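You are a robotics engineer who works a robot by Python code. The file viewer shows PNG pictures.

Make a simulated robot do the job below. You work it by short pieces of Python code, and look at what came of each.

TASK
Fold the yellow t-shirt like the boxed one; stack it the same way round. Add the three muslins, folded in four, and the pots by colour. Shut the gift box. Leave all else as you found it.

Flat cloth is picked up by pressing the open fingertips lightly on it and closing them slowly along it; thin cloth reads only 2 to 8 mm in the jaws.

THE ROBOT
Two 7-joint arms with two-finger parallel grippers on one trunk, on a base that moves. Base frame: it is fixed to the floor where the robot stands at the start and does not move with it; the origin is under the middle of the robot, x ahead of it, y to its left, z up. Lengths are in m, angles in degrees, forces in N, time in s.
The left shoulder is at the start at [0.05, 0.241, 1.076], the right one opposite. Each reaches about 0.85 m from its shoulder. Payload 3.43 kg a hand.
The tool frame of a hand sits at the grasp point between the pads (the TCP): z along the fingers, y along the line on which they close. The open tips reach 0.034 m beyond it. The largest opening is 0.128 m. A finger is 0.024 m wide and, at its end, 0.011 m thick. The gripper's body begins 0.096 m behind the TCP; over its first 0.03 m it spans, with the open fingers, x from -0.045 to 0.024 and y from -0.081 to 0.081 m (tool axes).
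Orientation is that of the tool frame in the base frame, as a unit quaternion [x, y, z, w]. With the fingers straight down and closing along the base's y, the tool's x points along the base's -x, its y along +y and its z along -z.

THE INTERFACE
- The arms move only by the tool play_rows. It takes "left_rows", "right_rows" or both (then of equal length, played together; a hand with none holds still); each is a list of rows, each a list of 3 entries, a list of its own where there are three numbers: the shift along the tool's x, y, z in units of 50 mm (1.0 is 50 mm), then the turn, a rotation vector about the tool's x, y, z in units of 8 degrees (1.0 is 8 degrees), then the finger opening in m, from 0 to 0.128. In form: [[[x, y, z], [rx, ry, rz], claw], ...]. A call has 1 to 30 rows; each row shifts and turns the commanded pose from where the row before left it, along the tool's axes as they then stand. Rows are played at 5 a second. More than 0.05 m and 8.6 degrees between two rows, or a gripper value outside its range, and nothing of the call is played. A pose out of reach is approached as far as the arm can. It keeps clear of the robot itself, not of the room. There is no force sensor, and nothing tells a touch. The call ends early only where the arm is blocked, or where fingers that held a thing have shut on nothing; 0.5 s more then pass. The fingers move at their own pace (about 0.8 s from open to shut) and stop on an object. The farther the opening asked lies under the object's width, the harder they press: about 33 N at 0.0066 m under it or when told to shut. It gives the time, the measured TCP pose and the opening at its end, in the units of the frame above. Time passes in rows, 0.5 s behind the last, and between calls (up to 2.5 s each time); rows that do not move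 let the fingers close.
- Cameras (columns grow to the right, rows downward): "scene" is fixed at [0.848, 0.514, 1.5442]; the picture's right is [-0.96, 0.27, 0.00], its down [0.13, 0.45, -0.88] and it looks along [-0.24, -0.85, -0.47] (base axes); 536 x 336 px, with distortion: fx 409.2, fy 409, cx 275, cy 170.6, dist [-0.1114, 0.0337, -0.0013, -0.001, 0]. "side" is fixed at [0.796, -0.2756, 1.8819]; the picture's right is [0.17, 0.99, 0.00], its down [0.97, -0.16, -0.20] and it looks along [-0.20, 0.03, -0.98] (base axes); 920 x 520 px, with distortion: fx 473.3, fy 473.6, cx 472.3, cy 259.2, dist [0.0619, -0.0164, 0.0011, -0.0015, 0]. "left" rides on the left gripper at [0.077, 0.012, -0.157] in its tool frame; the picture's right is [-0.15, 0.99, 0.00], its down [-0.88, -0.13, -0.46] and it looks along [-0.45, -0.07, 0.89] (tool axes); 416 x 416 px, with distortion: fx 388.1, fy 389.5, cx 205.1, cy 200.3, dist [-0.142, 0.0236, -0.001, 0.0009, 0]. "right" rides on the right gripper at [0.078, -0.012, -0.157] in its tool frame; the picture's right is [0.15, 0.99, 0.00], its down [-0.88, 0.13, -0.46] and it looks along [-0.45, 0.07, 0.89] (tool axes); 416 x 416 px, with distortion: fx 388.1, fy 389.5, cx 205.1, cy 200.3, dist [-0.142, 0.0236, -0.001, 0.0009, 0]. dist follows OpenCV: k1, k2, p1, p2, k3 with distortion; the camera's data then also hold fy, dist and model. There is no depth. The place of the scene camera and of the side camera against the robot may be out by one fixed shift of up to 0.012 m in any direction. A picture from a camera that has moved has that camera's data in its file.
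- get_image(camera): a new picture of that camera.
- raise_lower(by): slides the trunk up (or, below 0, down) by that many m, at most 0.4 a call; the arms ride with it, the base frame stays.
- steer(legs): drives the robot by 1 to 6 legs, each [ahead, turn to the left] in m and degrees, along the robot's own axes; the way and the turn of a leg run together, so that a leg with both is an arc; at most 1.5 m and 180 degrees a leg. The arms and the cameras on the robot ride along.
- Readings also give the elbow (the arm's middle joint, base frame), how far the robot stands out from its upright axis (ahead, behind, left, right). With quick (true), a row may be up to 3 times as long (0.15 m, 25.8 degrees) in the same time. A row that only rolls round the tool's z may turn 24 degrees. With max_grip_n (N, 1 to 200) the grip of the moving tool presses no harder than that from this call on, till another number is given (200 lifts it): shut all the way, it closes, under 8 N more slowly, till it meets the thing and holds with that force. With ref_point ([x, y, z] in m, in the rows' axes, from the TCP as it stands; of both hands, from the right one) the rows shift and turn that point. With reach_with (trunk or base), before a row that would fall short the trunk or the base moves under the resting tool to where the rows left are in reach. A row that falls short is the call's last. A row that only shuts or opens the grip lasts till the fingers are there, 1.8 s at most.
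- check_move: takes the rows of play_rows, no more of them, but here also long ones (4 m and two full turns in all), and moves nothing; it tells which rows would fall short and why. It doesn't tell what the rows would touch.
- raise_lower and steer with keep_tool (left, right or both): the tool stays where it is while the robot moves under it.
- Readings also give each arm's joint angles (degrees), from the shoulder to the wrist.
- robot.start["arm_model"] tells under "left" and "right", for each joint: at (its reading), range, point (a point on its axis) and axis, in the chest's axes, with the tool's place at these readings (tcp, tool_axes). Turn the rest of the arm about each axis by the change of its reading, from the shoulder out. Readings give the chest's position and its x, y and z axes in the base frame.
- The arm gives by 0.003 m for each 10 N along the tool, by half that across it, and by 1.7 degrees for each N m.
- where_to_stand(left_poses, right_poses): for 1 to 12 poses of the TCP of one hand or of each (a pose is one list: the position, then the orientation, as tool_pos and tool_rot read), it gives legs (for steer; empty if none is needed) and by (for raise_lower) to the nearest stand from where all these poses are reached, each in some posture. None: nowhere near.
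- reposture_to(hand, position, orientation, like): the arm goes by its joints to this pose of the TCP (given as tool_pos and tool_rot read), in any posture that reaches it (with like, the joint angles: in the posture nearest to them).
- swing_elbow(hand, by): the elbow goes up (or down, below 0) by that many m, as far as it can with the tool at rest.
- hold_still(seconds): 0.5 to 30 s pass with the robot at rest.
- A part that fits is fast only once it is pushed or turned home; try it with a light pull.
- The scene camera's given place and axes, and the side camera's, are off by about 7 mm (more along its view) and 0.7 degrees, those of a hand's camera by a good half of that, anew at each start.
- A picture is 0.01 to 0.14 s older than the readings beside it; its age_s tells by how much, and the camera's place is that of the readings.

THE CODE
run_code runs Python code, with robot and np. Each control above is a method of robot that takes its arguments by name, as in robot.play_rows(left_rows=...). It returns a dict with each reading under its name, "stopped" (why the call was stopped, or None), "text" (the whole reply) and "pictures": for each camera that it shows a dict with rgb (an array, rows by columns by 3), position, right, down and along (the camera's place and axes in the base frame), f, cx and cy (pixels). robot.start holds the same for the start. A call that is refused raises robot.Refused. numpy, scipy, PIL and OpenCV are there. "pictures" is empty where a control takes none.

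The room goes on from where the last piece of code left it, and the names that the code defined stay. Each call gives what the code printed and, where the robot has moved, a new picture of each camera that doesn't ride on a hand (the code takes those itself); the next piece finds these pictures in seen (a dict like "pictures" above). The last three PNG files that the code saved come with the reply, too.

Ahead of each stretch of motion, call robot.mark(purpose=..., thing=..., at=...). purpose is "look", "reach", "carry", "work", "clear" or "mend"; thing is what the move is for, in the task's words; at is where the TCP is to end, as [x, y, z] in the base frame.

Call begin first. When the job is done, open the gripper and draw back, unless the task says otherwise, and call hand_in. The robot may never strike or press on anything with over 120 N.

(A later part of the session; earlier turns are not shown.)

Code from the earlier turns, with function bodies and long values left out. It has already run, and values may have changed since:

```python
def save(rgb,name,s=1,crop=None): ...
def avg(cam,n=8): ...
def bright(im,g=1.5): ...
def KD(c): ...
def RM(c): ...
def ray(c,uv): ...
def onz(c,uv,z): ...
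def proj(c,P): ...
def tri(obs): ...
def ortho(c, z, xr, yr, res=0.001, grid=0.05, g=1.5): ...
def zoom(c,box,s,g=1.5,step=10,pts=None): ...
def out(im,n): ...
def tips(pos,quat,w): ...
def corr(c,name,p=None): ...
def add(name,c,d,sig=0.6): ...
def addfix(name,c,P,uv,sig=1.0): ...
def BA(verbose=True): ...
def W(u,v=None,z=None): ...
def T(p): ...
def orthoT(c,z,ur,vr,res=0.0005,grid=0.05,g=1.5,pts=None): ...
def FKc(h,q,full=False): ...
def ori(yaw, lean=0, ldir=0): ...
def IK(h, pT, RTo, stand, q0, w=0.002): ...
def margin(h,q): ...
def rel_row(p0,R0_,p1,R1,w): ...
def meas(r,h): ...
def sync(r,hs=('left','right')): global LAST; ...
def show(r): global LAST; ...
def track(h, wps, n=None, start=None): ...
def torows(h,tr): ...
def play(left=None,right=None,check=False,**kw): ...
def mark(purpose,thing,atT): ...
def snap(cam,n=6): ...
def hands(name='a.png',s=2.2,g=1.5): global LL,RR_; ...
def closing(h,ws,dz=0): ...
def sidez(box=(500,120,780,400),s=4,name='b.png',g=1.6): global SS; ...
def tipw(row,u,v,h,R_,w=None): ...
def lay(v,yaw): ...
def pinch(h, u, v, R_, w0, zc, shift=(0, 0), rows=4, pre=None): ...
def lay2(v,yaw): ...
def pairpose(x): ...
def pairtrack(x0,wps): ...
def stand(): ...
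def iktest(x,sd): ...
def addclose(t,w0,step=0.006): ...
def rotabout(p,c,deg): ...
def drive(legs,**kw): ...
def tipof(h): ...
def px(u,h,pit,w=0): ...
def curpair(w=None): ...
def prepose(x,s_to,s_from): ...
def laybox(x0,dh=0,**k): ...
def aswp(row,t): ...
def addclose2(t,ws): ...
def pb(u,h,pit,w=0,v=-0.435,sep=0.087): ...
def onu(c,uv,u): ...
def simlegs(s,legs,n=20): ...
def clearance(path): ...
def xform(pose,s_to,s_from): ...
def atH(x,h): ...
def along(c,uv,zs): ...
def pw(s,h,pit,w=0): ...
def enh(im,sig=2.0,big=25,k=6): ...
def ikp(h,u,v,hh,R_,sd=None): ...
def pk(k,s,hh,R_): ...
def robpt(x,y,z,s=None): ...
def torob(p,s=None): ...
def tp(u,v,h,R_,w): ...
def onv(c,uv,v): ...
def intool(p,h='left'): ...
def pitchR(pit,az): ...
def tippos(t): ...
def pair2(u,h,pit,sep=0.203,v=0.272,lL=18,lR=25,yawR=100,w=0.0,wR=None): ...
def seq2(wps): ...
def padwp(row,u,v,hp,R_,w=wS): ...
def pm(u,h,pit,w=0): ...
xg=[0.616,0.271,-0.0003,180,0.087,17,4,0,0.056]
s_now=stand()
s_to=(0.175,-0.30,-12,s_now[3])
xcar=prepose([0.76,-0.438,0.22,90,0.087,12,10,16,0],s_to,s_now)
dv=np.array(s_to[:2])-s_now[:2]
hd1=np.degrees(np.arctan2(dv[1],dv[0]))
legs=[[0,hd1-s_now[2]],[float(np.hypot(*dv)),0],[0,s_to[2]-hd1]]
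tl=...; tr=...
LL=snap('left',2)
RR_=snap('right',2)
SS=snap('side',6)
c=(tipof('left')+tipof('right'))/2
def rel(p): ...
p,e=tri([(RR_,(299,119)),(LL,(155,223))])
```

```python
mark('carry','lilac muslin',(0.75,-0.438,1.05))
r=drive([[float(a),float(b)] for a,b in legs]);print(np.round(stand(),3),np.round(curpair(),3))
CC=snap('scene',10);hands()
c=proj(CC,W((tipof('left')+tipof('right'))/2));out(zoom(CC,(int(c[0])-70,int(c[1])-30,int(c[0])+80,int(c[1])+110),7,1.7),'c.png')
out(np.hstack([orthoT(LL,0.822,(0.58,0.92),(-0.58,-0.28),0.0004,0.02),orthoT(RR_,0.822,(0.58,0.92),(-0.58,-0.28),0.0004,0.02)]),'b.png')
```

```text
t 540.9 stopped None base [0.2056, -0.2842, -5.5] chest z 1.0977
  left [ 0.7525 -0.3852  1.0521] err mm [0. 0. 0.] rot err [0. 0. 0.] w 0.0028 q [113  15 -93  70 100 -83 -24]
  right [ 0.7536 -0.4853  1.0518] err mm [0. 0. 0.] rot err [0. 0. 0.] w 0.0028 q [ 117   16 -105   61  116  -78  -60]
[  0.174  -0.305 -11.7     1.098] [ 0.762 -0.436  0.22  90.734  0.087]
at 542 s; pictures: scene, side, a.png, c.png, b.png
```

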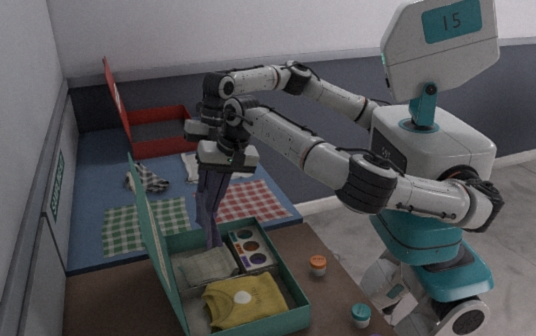

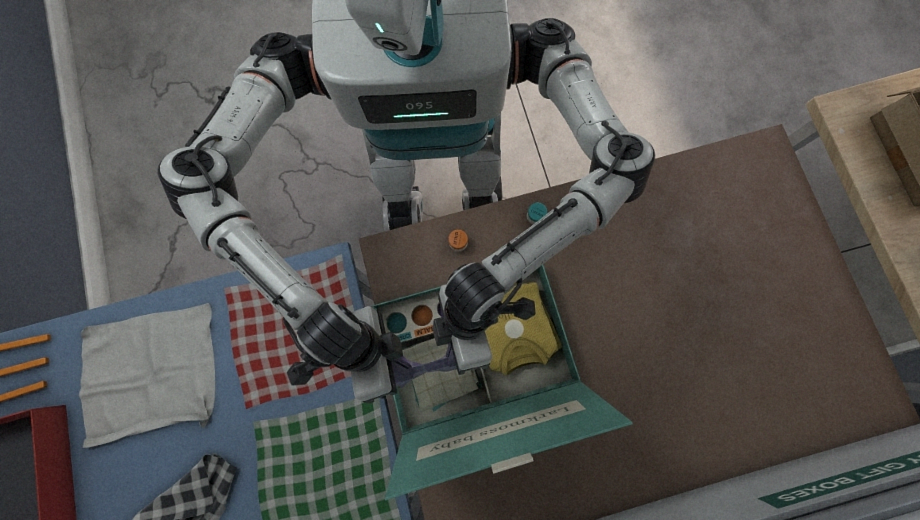

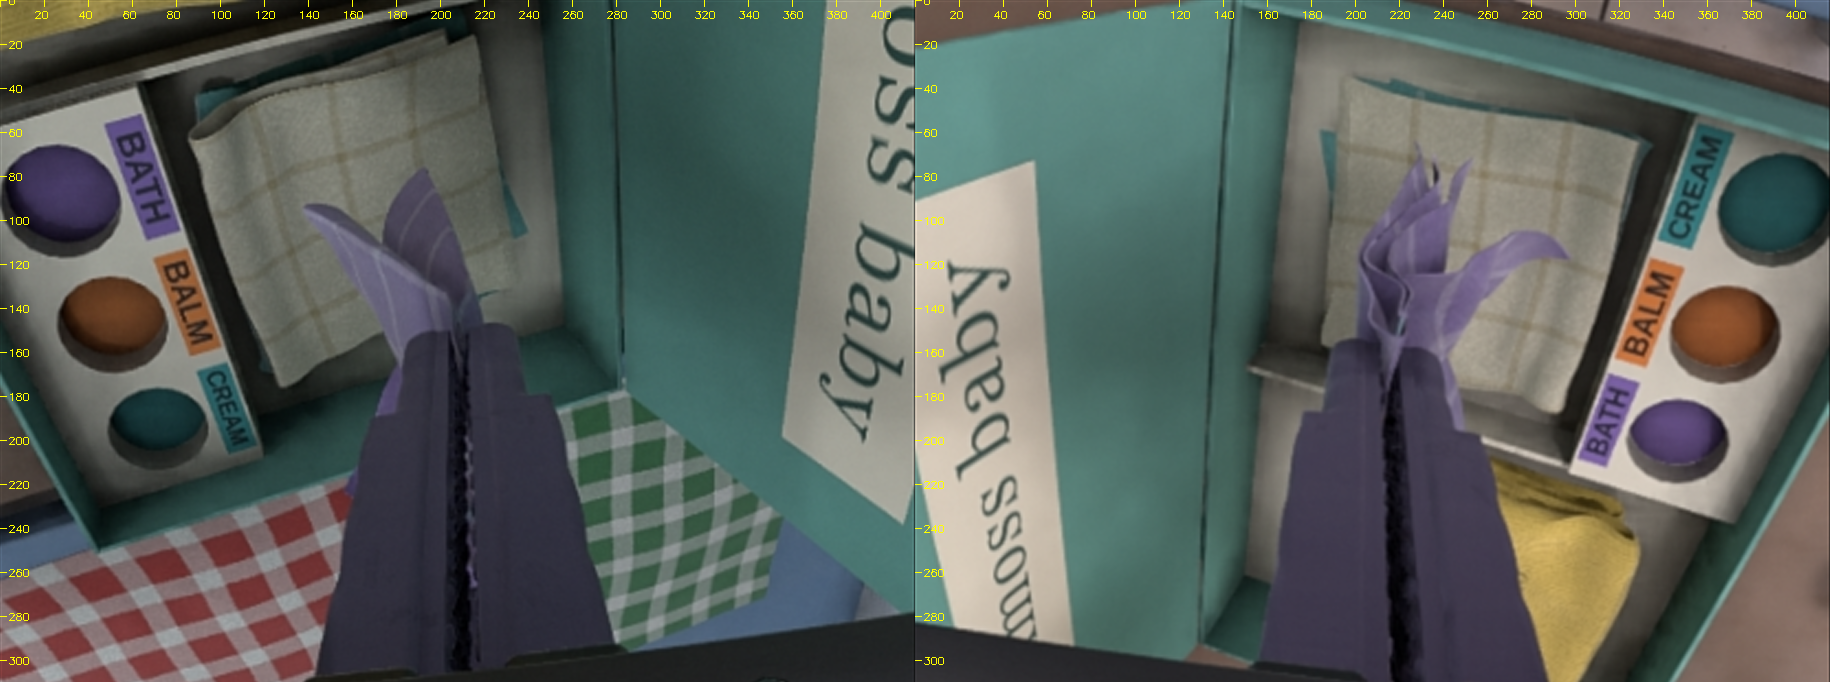

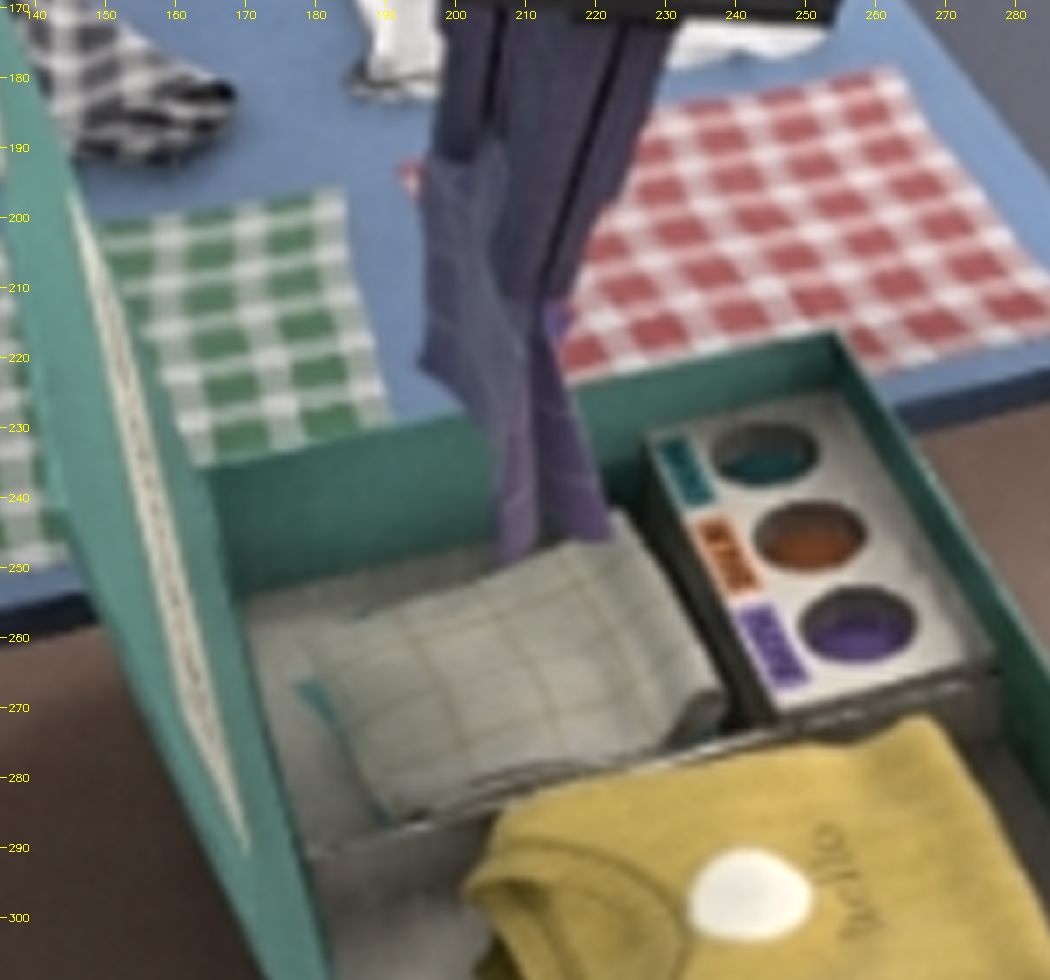

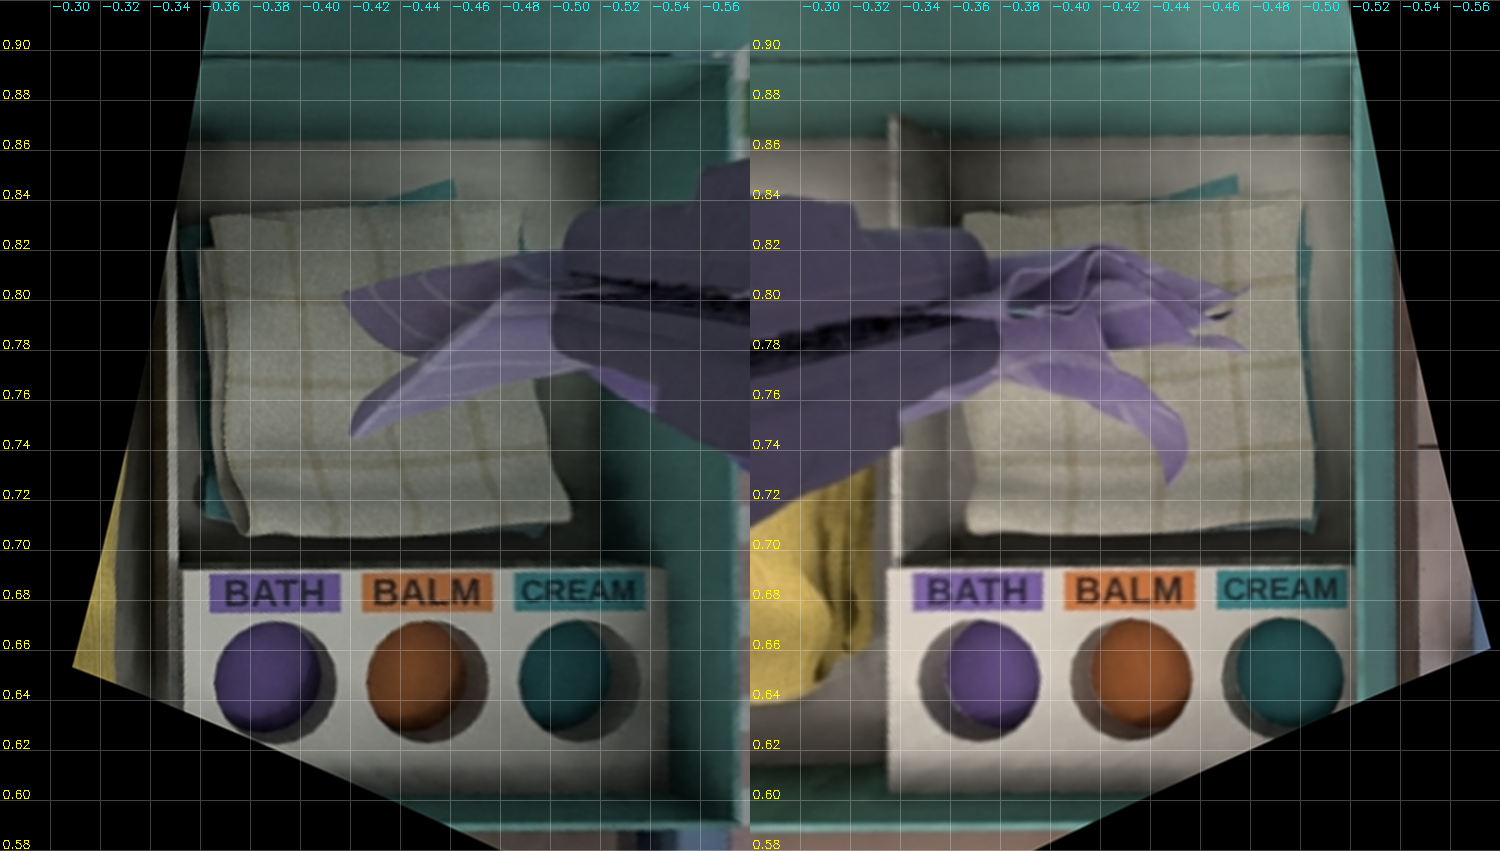

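```python
Lh,Rh=LL,RR_
def via(c,u,v,z=0.822): return proj(c,W([u,v,z]))
for nm,a,b in [('crease left',(0.706,-0.380),(0.706,-0.368)),('crease right',(0.711,-0.508),(0.709,-0.499)),('far left',(0.833,-0.364),(0.835,-0.366)),('teal tip',(0.848,-0.461),(0.850,-0.475))]:
    p,e=tri([(Lh,via(Lh,*a)),(Rh,via(Rh,*b))]);print(nm,T(p).round(3),np.round(e,1).tolist())
out(np.hstack([orthoT(Lh,0.84,(0.60,0.71),(-0.54,-0.34),0.00022,0.01,1.9),orthoT(Rh,0.84,(0.60,0.71),(-0.54,-0.34),0.00022,0.01,1.9)]),'a.png')
print(T(Lh['position']),T(Rh['position']))
# lid label corners and hinge
for nm,obs in [('label R-low',[(Lh,(355,198)),(Rh,(54,73))]),('hinge right end',[(Lh,(283,176)),(Rh,(146,2))])]:
    p,e=tri(obs);print(nm,T(p).round(3),np.round(e,1).tolist())
```

```text
crease left [ 0.707 -0.376  0.835] [[0.2, -0.0], [0.1, 0.0]]
crease right [ 0.71  -0.502  0.832] [[-0.8, 0.3], [-0.9, -0.2]]
far left [ 0.835 -0.365  0.819] [[1.0, -0.2], [0.8, 0.1]]
teal tip [ 0.855 -0.47   0.805] [[0.7, -0.1], [0.7, 0.1]]
[ 0.7227 -0.2756  1.1877] [ 0.7306 -0.5928  1.194 ]
label R-low [ 0.892 -0.493  0.976] [[0.5, 0.0], [0.6, -0.0]]
hinge right end [ 0.874 -0.531  0.873] [[0.2, -0.0], [0.2, 0.0]]
at 542 s; pictures: a.png
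```

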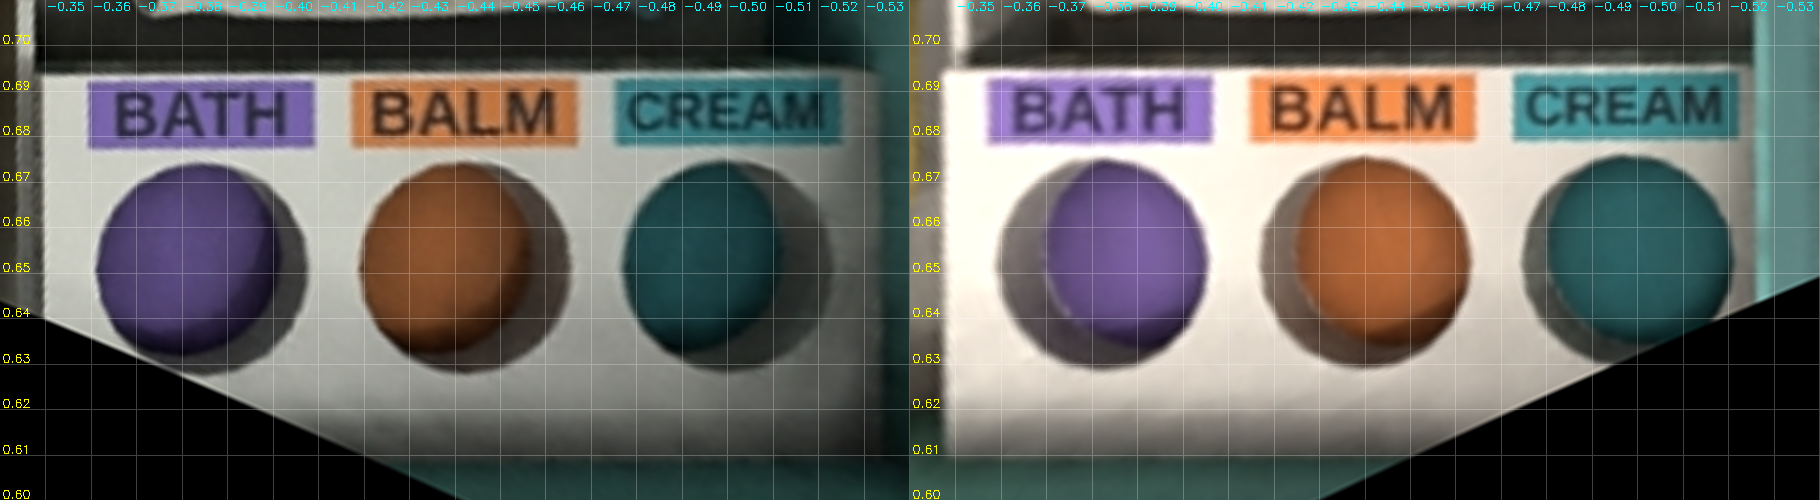

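```python
x0=curpair()+[12,10,16,0]
def pb(u,h,pit,w=0,v=-0.432,sep=0.087): return [u,v,h,90,sep,12,10,pit,w]
xe=pb(0.812,0.033,8)
tl,tr=pairtrack(x0,[(7,pb(0.668,0.170,3)),(10,pb(0.681,0.146,2)),(13,pb(0.722,0.132,2)),(16,pb(0.761,0.108,3)),(19,pb(0.792,0.075,5)),(21,pb(0.805,0.049,7)),(24,xe)])
r=play(tl,tr,check=True)
if 'every row' in r['text']:
    mark('carry','lilac muslin',tl[-1][0])
    r=play(tl,tr)
    hands();CC=snap('scene',10);out(zoom(CC,(150,200,300,320),7,1.7),'c.png')
    out(np.hstack([orthoT(LL,0.835,(0.62,0.90),(-0.56,-0.30),0.0004,0.02),orthoT(RR_,0.835,(0.62,0.90),(-0.56,-0.30),0.0004,0.02)]),'b.png')
```

```text
left rows 24 max step 0.41 max turn 0.33
right rows 24 max step 0.41 max turn 0.33
every row is in reach
t 546.8 stopped None base [0.2056, -0.2841, -5.5] chest z 1.0976
  left [ 0.8072 -0.3806  0.8656] err mm [-0.2  0.8 -0.3] rot err [-0.2  0.1  0.2] w 0.0028 q [ 94  10 -98  53  99 -71 -38]
  right [ 0.8065 -0.4806  0.8661] err mm [-0.8  0.8 -0.1] rot err [0.3 0.1 0.1] w 0.0028 q [  94    0 -106   30  114  -75  -75]
at 547 s; pictures: scene, side, a.png, c.png, b.png
```

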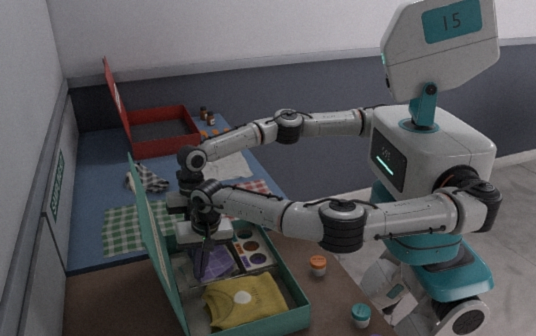

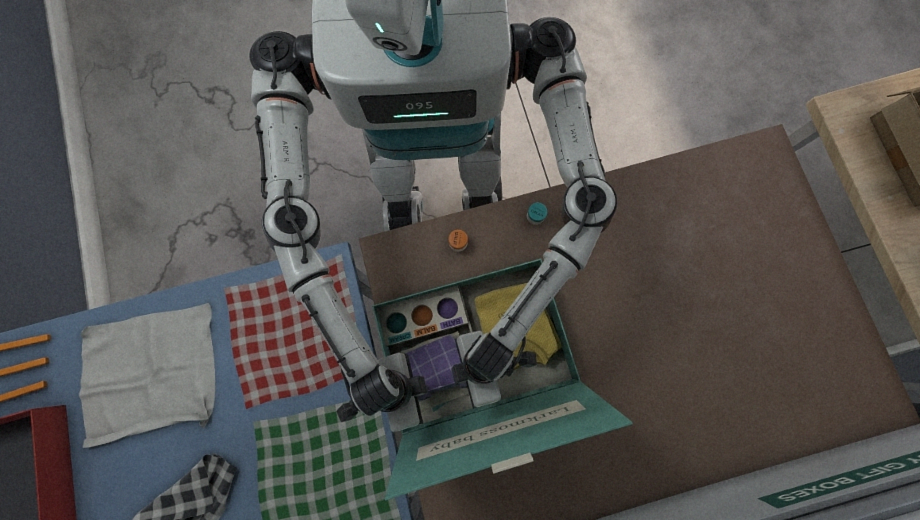

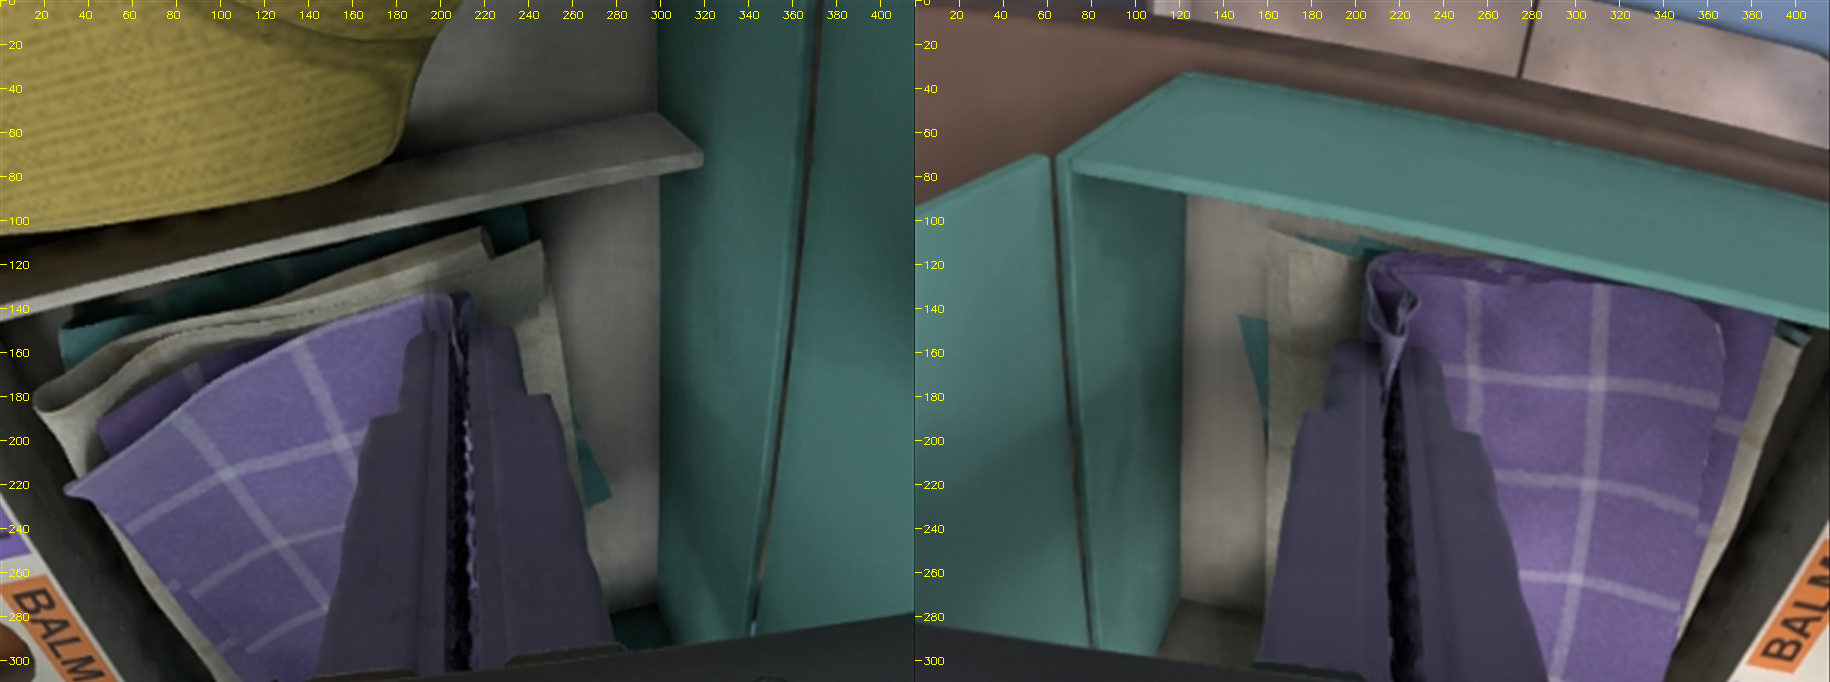

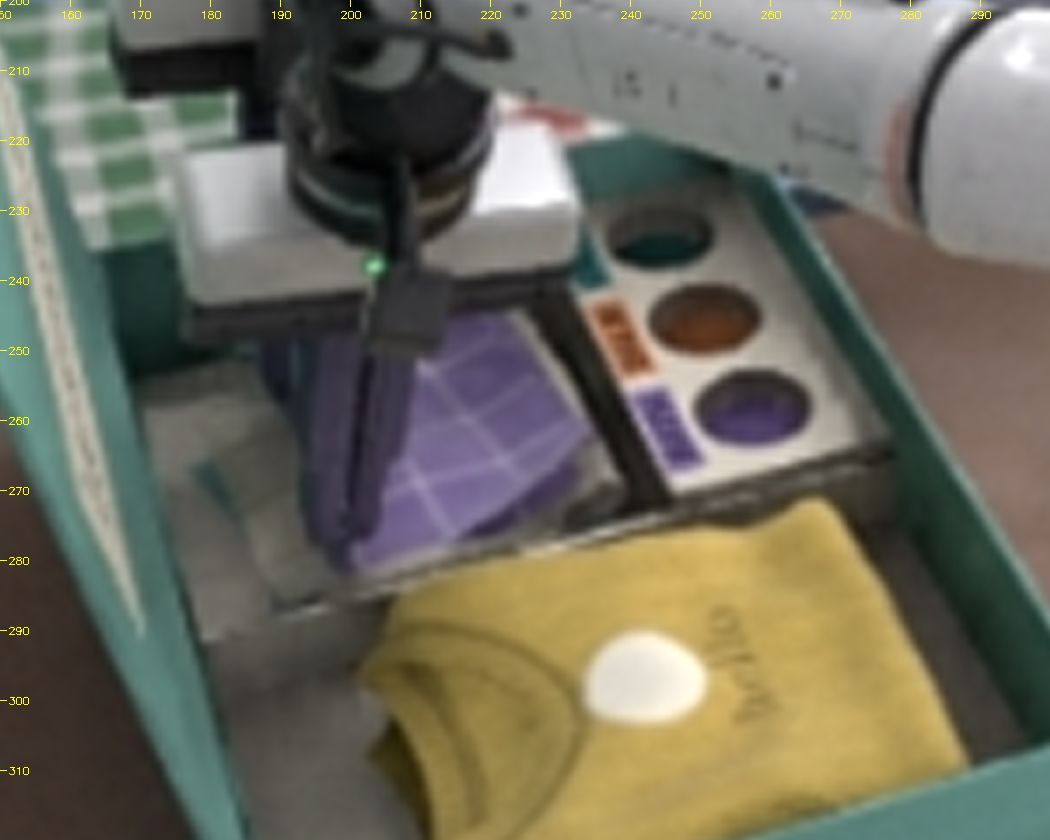

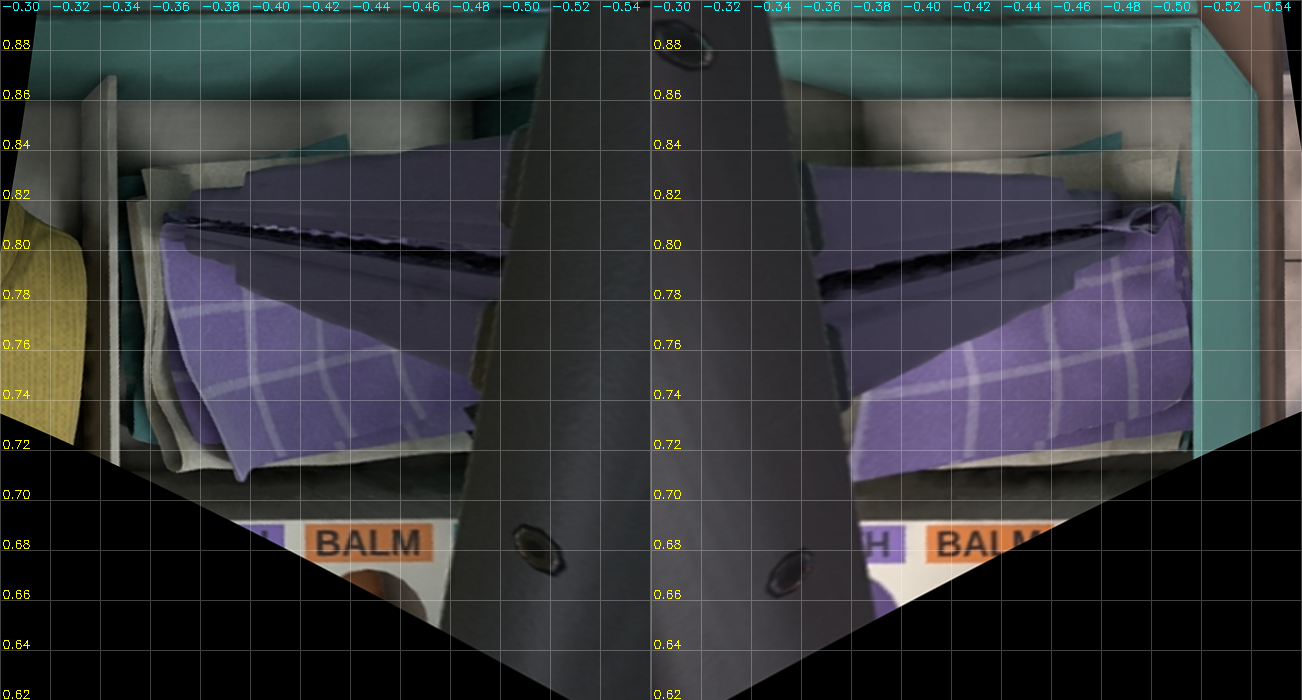

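```python
tl,tr=pairtrack(xe,[(2,pb(0.815,0.034,9,0.026)),(5,pb(0.825,0.048,13,0.026)),(7,pb(0.826,0.072,16,0.028)),(12,pb(0.775,0.125,12,0.04,-0.42))])
r=play(tl,tr,check=True)
if 'every row' in r['text']:
    mark('clear','lilac muslin',tl[-1][0])
    r=play(tl,tr)
    hands();CC=snap('scene',10);out(zoom(CC,(150,200,300,320),7,1.7),'c.png')
    out(np.hstack([orthoT(LL,0.835,(0.62,0.90),(-0.56,-0.30),0.0004,0.02),orthoT(RR_,0.835,(0.62,0.90),(-0.56,-0.30),0.0004,0.02)]),'b.png')
```

```text
left rows 12 max step 0.4 max turn 0.23
right rows 12 max step 0.4 max turn 0.23
every row is in reach
t 549.9 stopped None base [0.2056, -0.2842, -5.5] chest z 1.0976
  left [ 0.7681 -0.3682  0.9574] err mm [ 0.   1.2 -0.1] rot err [-0.2  0.   0.1] w 0.0409 q [104  18 -97  72  98 -76 -26]
  right [ 0.7673 -0.469   0.9586] err mm [-0.7  0.4  0.8] rot err [ 0.2  0.2 -0.2] w 0.0409 q [ 109   12 -109   58  116  -72  -60]
at 550 s; pictures: scene, side, a.png, c.png, b.png
```

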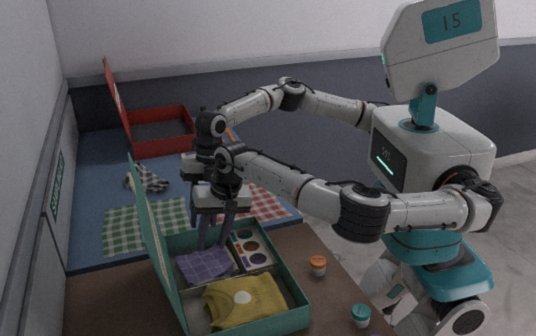

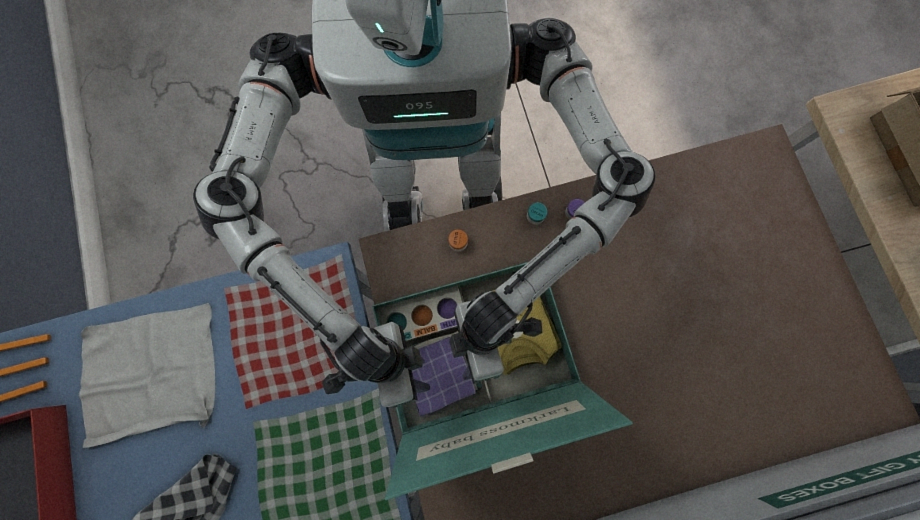

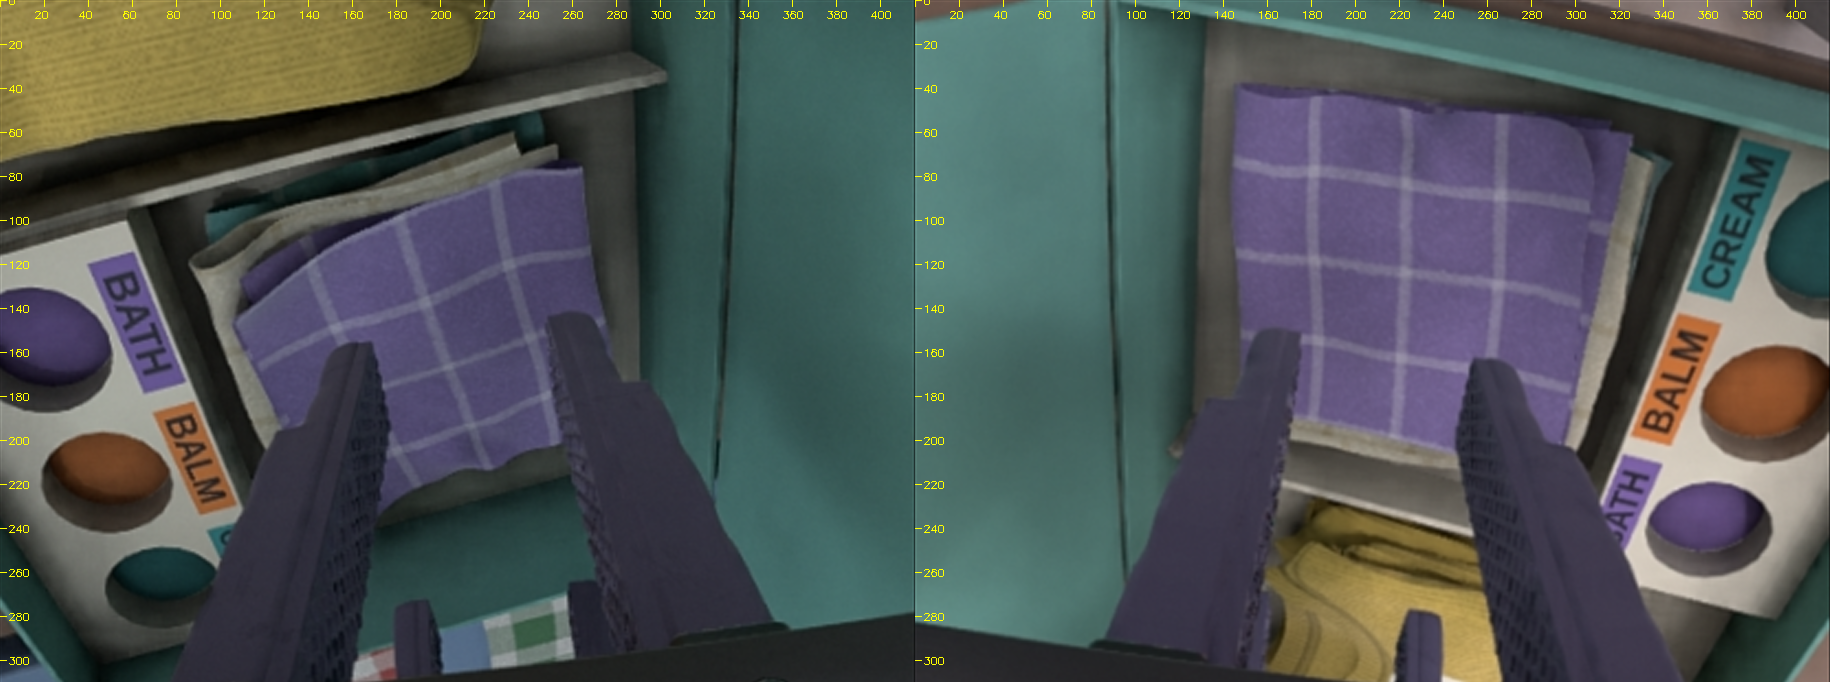

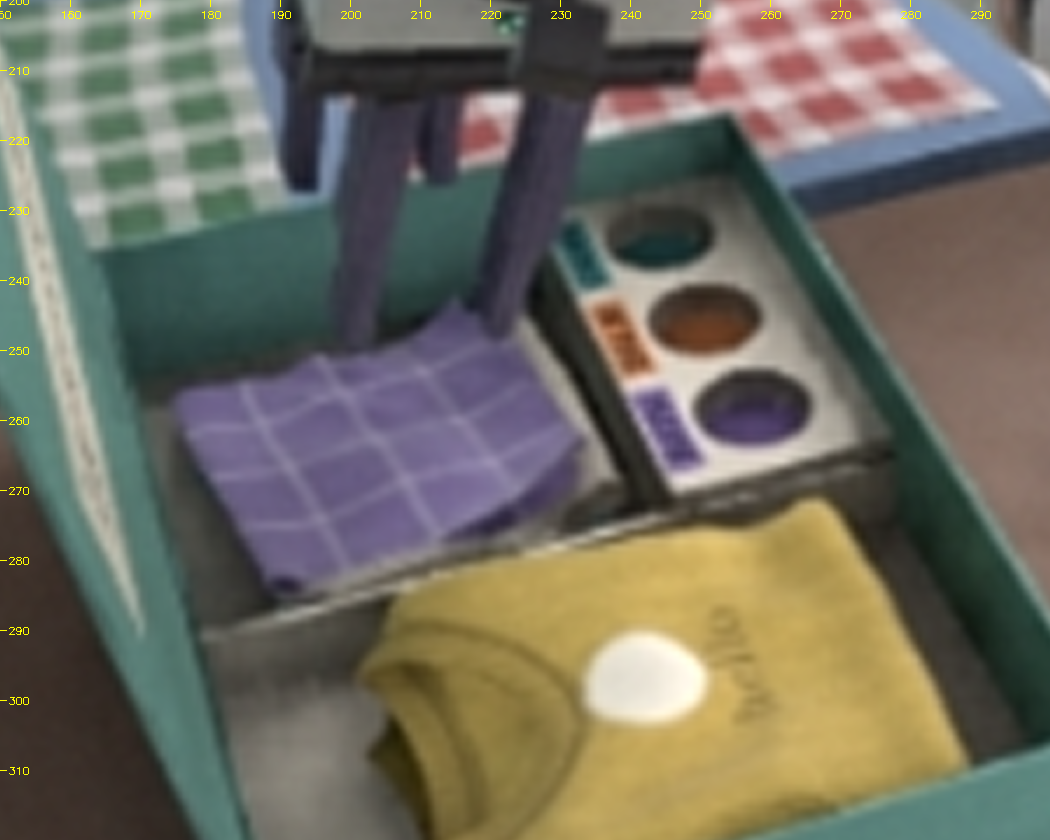

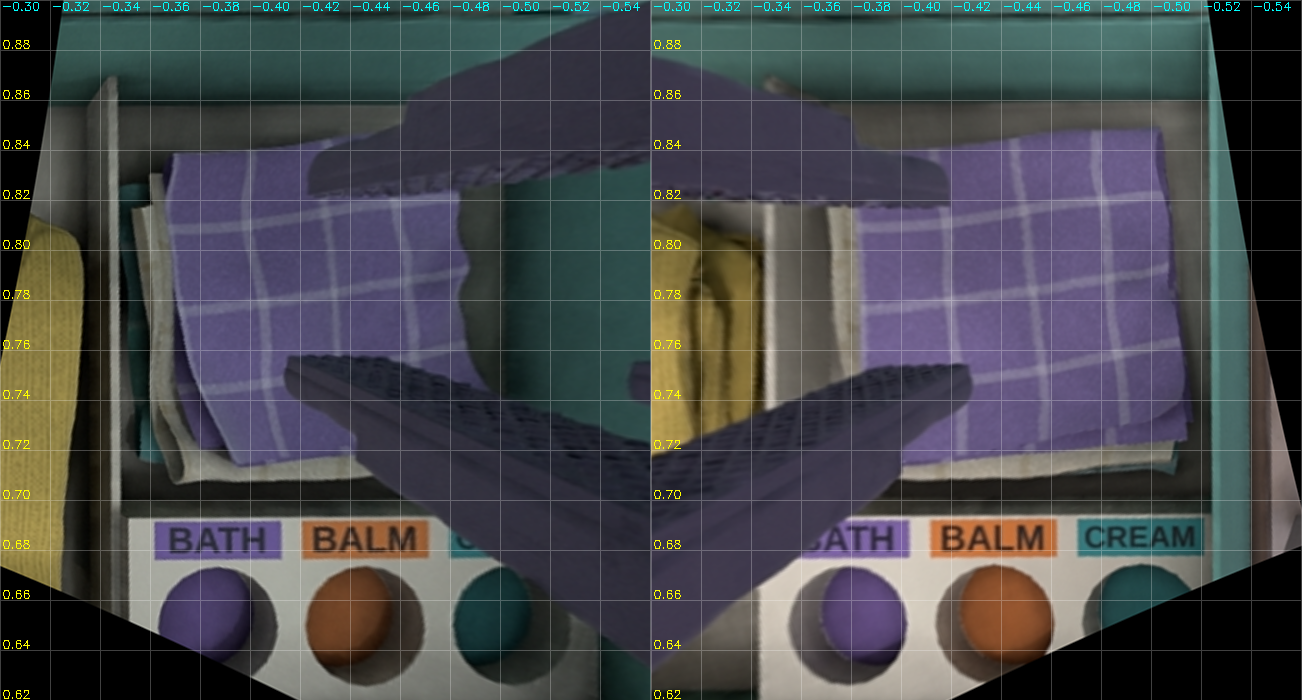

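```python
RLq=ori(90,12,90);RRq=ori(-90,9,270)
tl=track('left',[tipw(9,0.62,-0.175,0.125,pitchR(5,180)*RLq,0.06),tipw(17,0.507,-0.033,0.075,RLq,0.066)])
tr=track('right',[tipw(9,0.612,-0.265,0.125,pitchR(5,180)*RRq,0.06),tipw(17,0.491,-0.124,0.075,RRq,0.066)])
r=play(tl,tr,check=True)
tl2=track('left',[tipw(4,0.507,-0.033,0.022,RLq,0.066)],start=tl[-1]);tr2=track('right',[tipw(4,0.491,-0.124,0.022,RRq,0.066)],start=tr[-1])
r2=play(tl+tl2,tr+tr2,check=True)
if 'every row' in r['text'] and 'every row' in r2['text']:
    mark('reach','purple and teal pots',tl2[-1][0])
    r=play(tl,tr)
    hands()
    out(np.hstack([orthoT(LL,0.837,(0.45,0.56),(-0.17,0.01),0.0002,0.01),orthoT(RR_,0.837,(0.45,0.56),(-0.17,0.01),0.0002,0.01)]),'b.png')
```

```text
left rows 17 max step 0.75 max turn 0.13
right rows 17 max step 0.75 max turn 0.13
right hand would fall short: row 14, 15, 16 (row 14: the arm would meet the robot's body; short by 0.007 m and 0.0 degrees; no clear posture reaches the last pose from here; it does with the tool turned by [9.0, 12.0, 2.0] degrees about the base axes; with reach_with the robot looks for a place from which the rows are in reach)
left rows 21 max step 0.75 max turn 0.13
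right rows 21 max step 0.75 max turn 0.13
right hand would fall short: row 14, 15, 16 (row 14: the arm would meet the robot's body; short by 0.007 m and 0.0 degrees; no clear posture reaches the last pose from here; it does with the tool turned by [9.0, 12.0, 2.0] degrees about the base axes; with reach_with the robot looks for a place from which the rows are in reach)
at 550 s; pictures: scene, side
```

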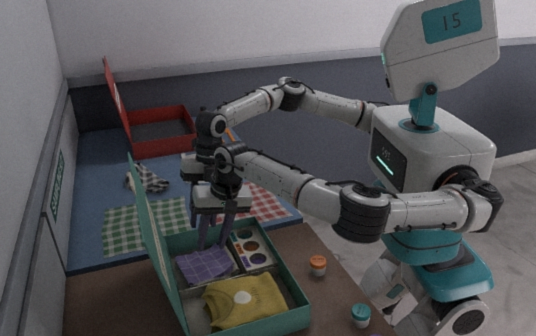

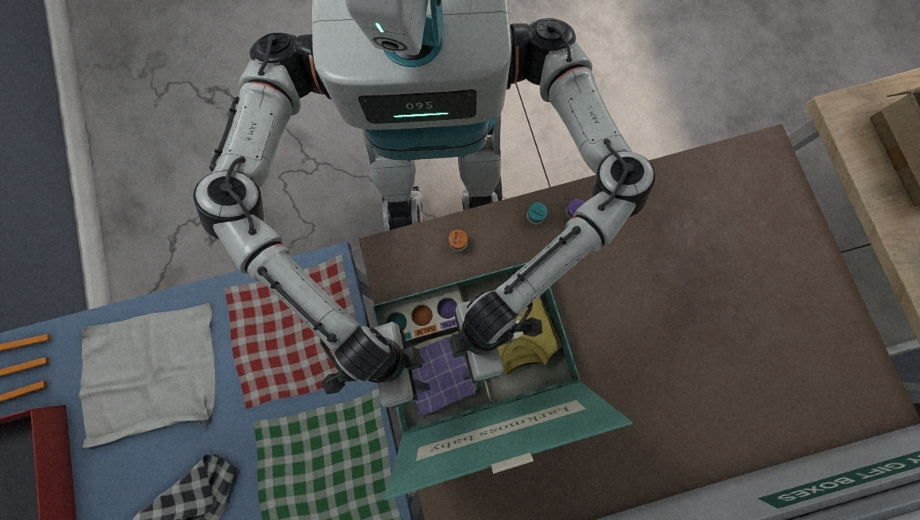

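```python
for yaw,ln in [(-90,14),(-90,18),(-70,13),(-55,12),(-55,16),(-40,12)]:
    RRq=ori(yaw,ln,yaw)
    tr=track('right',[tipw(9,0.612,-0.265,0.125,pitchR(3,180)*ori((yaw-90)/2,(ln+10)/2,(yaw-90)/2),0.06),tipw(17,0.491,-0.124,0.075,RRq,0.066),tipw(21,0.491,-0.124,0.023,RRq,0.066)])
    r=robot.check_move(left_rows=torows('left',tl+tl2),right_rows=torows('right',tr));print(yaw,ln,r['text'][:170])
```

```text
-90 14 right hand would fall short: row 16 (row 16: the arm would meet the robot's body; short by 0.011 m and 0.0 degrees; no clear posture reaches the last pose from here; it d
-90 18 every row is in reach
-70 13 right hand would fall short: row 15, 16, 17 (row 15: the arm would meet the robot's body; short by 0.009 m and 0.0 degrees; no clear posture reaches the last pose from he
-55 12 right hand would fall short: row 14, 15, 17 (row 14: the arm would meet the robot's body; short by 0.018 m and 2.0 degrees; no clear posture reaches the last pose from he
-55 16 right hand would fall short: row 15, 16 (row 15: the arm would meet the robot's body; short by 0.018 m and 2.0 degrees; no clear posture reaches the last pose from here; 
-40 12 right hand would fall short: row 14, 15, 16 (row 14: the arm would meet the robot's body; short by 0.027 m and 4.0 degrees; no clear posture reaches the last pose from he
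at 550 s; pictures: scene, side
```

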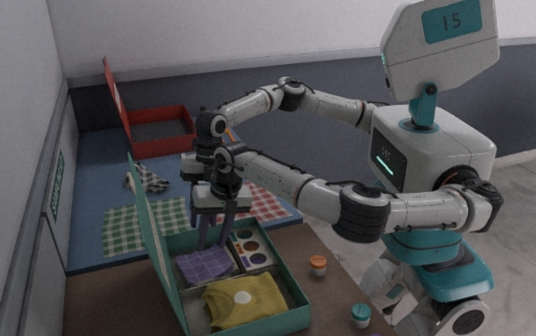

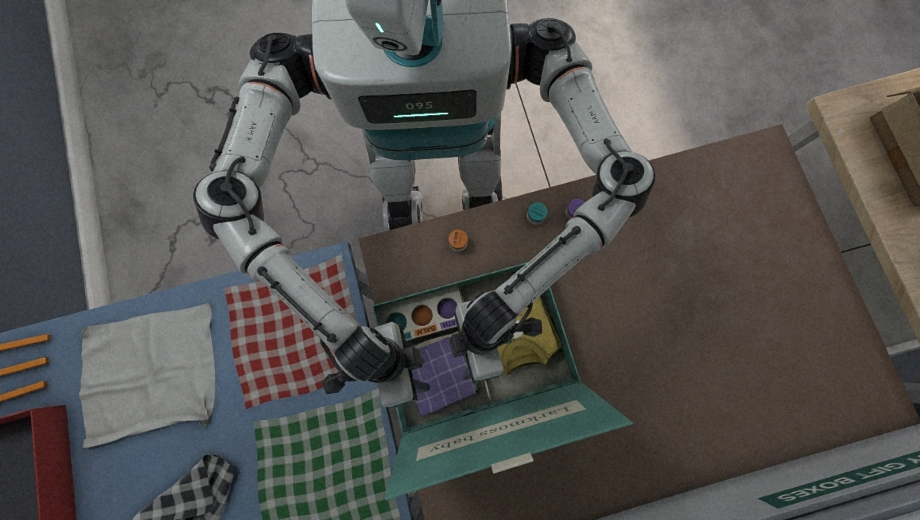

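```python
RLq=ori(90,6,90);RRq=ori(-90,18,270)
tl=track('left',[tipw(9,0.62,-0.175,0.125,pitchR(5,180)*ori(90,9,90),0.06),tipw(17,0.507,-0.033,0.07,RLq,0.066)])
tr=track('right',[tipw(9,0.612,-0.265,0.125,pitchR(5,180)*ori(-90,15,270),0.06),tipw(17,0.492,-0.124,0.07,RRq,0.066)])
tl2=track('left',[tipw(4,0.507,-0.033,0.022,RLq,0.066)],start=tl[-1]);tr2=track('right',[tipw(4,0.491,-0.122,0.024,RRq,0.066)],start=tr[-1])
r2=play(tl+tl2,tr+tr2,check=True)
if 'every row' in r2['text']:
    mark('reach','purple and teal pots',tl2[-1][0])
    r=play(tl,tr)
    hands()
    out(np.hstack([orthoT(LL,0.837,(0.45,0.56),(-0.17,0.01),0.0002,0.01),orthoT(RR_,0.837,(0.45,0.56),(-0.17,0.01),0.0002,0.01)]),'b.png')
```

```text
left rows 21 max step 0.74 max turn 0.14
right rows 21 max step 0.75 max turn 0.16
every row is in reach
t 554.6 stopped None base [0.2056, -0.2842, -5.5] chest z 1.0978
  left [ 0.5073 -0.0288  0.9041] err mm [0.3 0.7 0.3] rot err [-0.2  0.2  0.1] w 0.0668 q [110  96 -98 139 101 -94 -34]
  right [ 0.4919 -0.1341  0.9035] err mm [-0.1  0.4  1.2] rot err [ 0.1  0.2 -0. ] w 0.0658 q [101 -16 -93  88 100 -67   1]
at 555 s; pictures: scene, side, a.png, b.png
```

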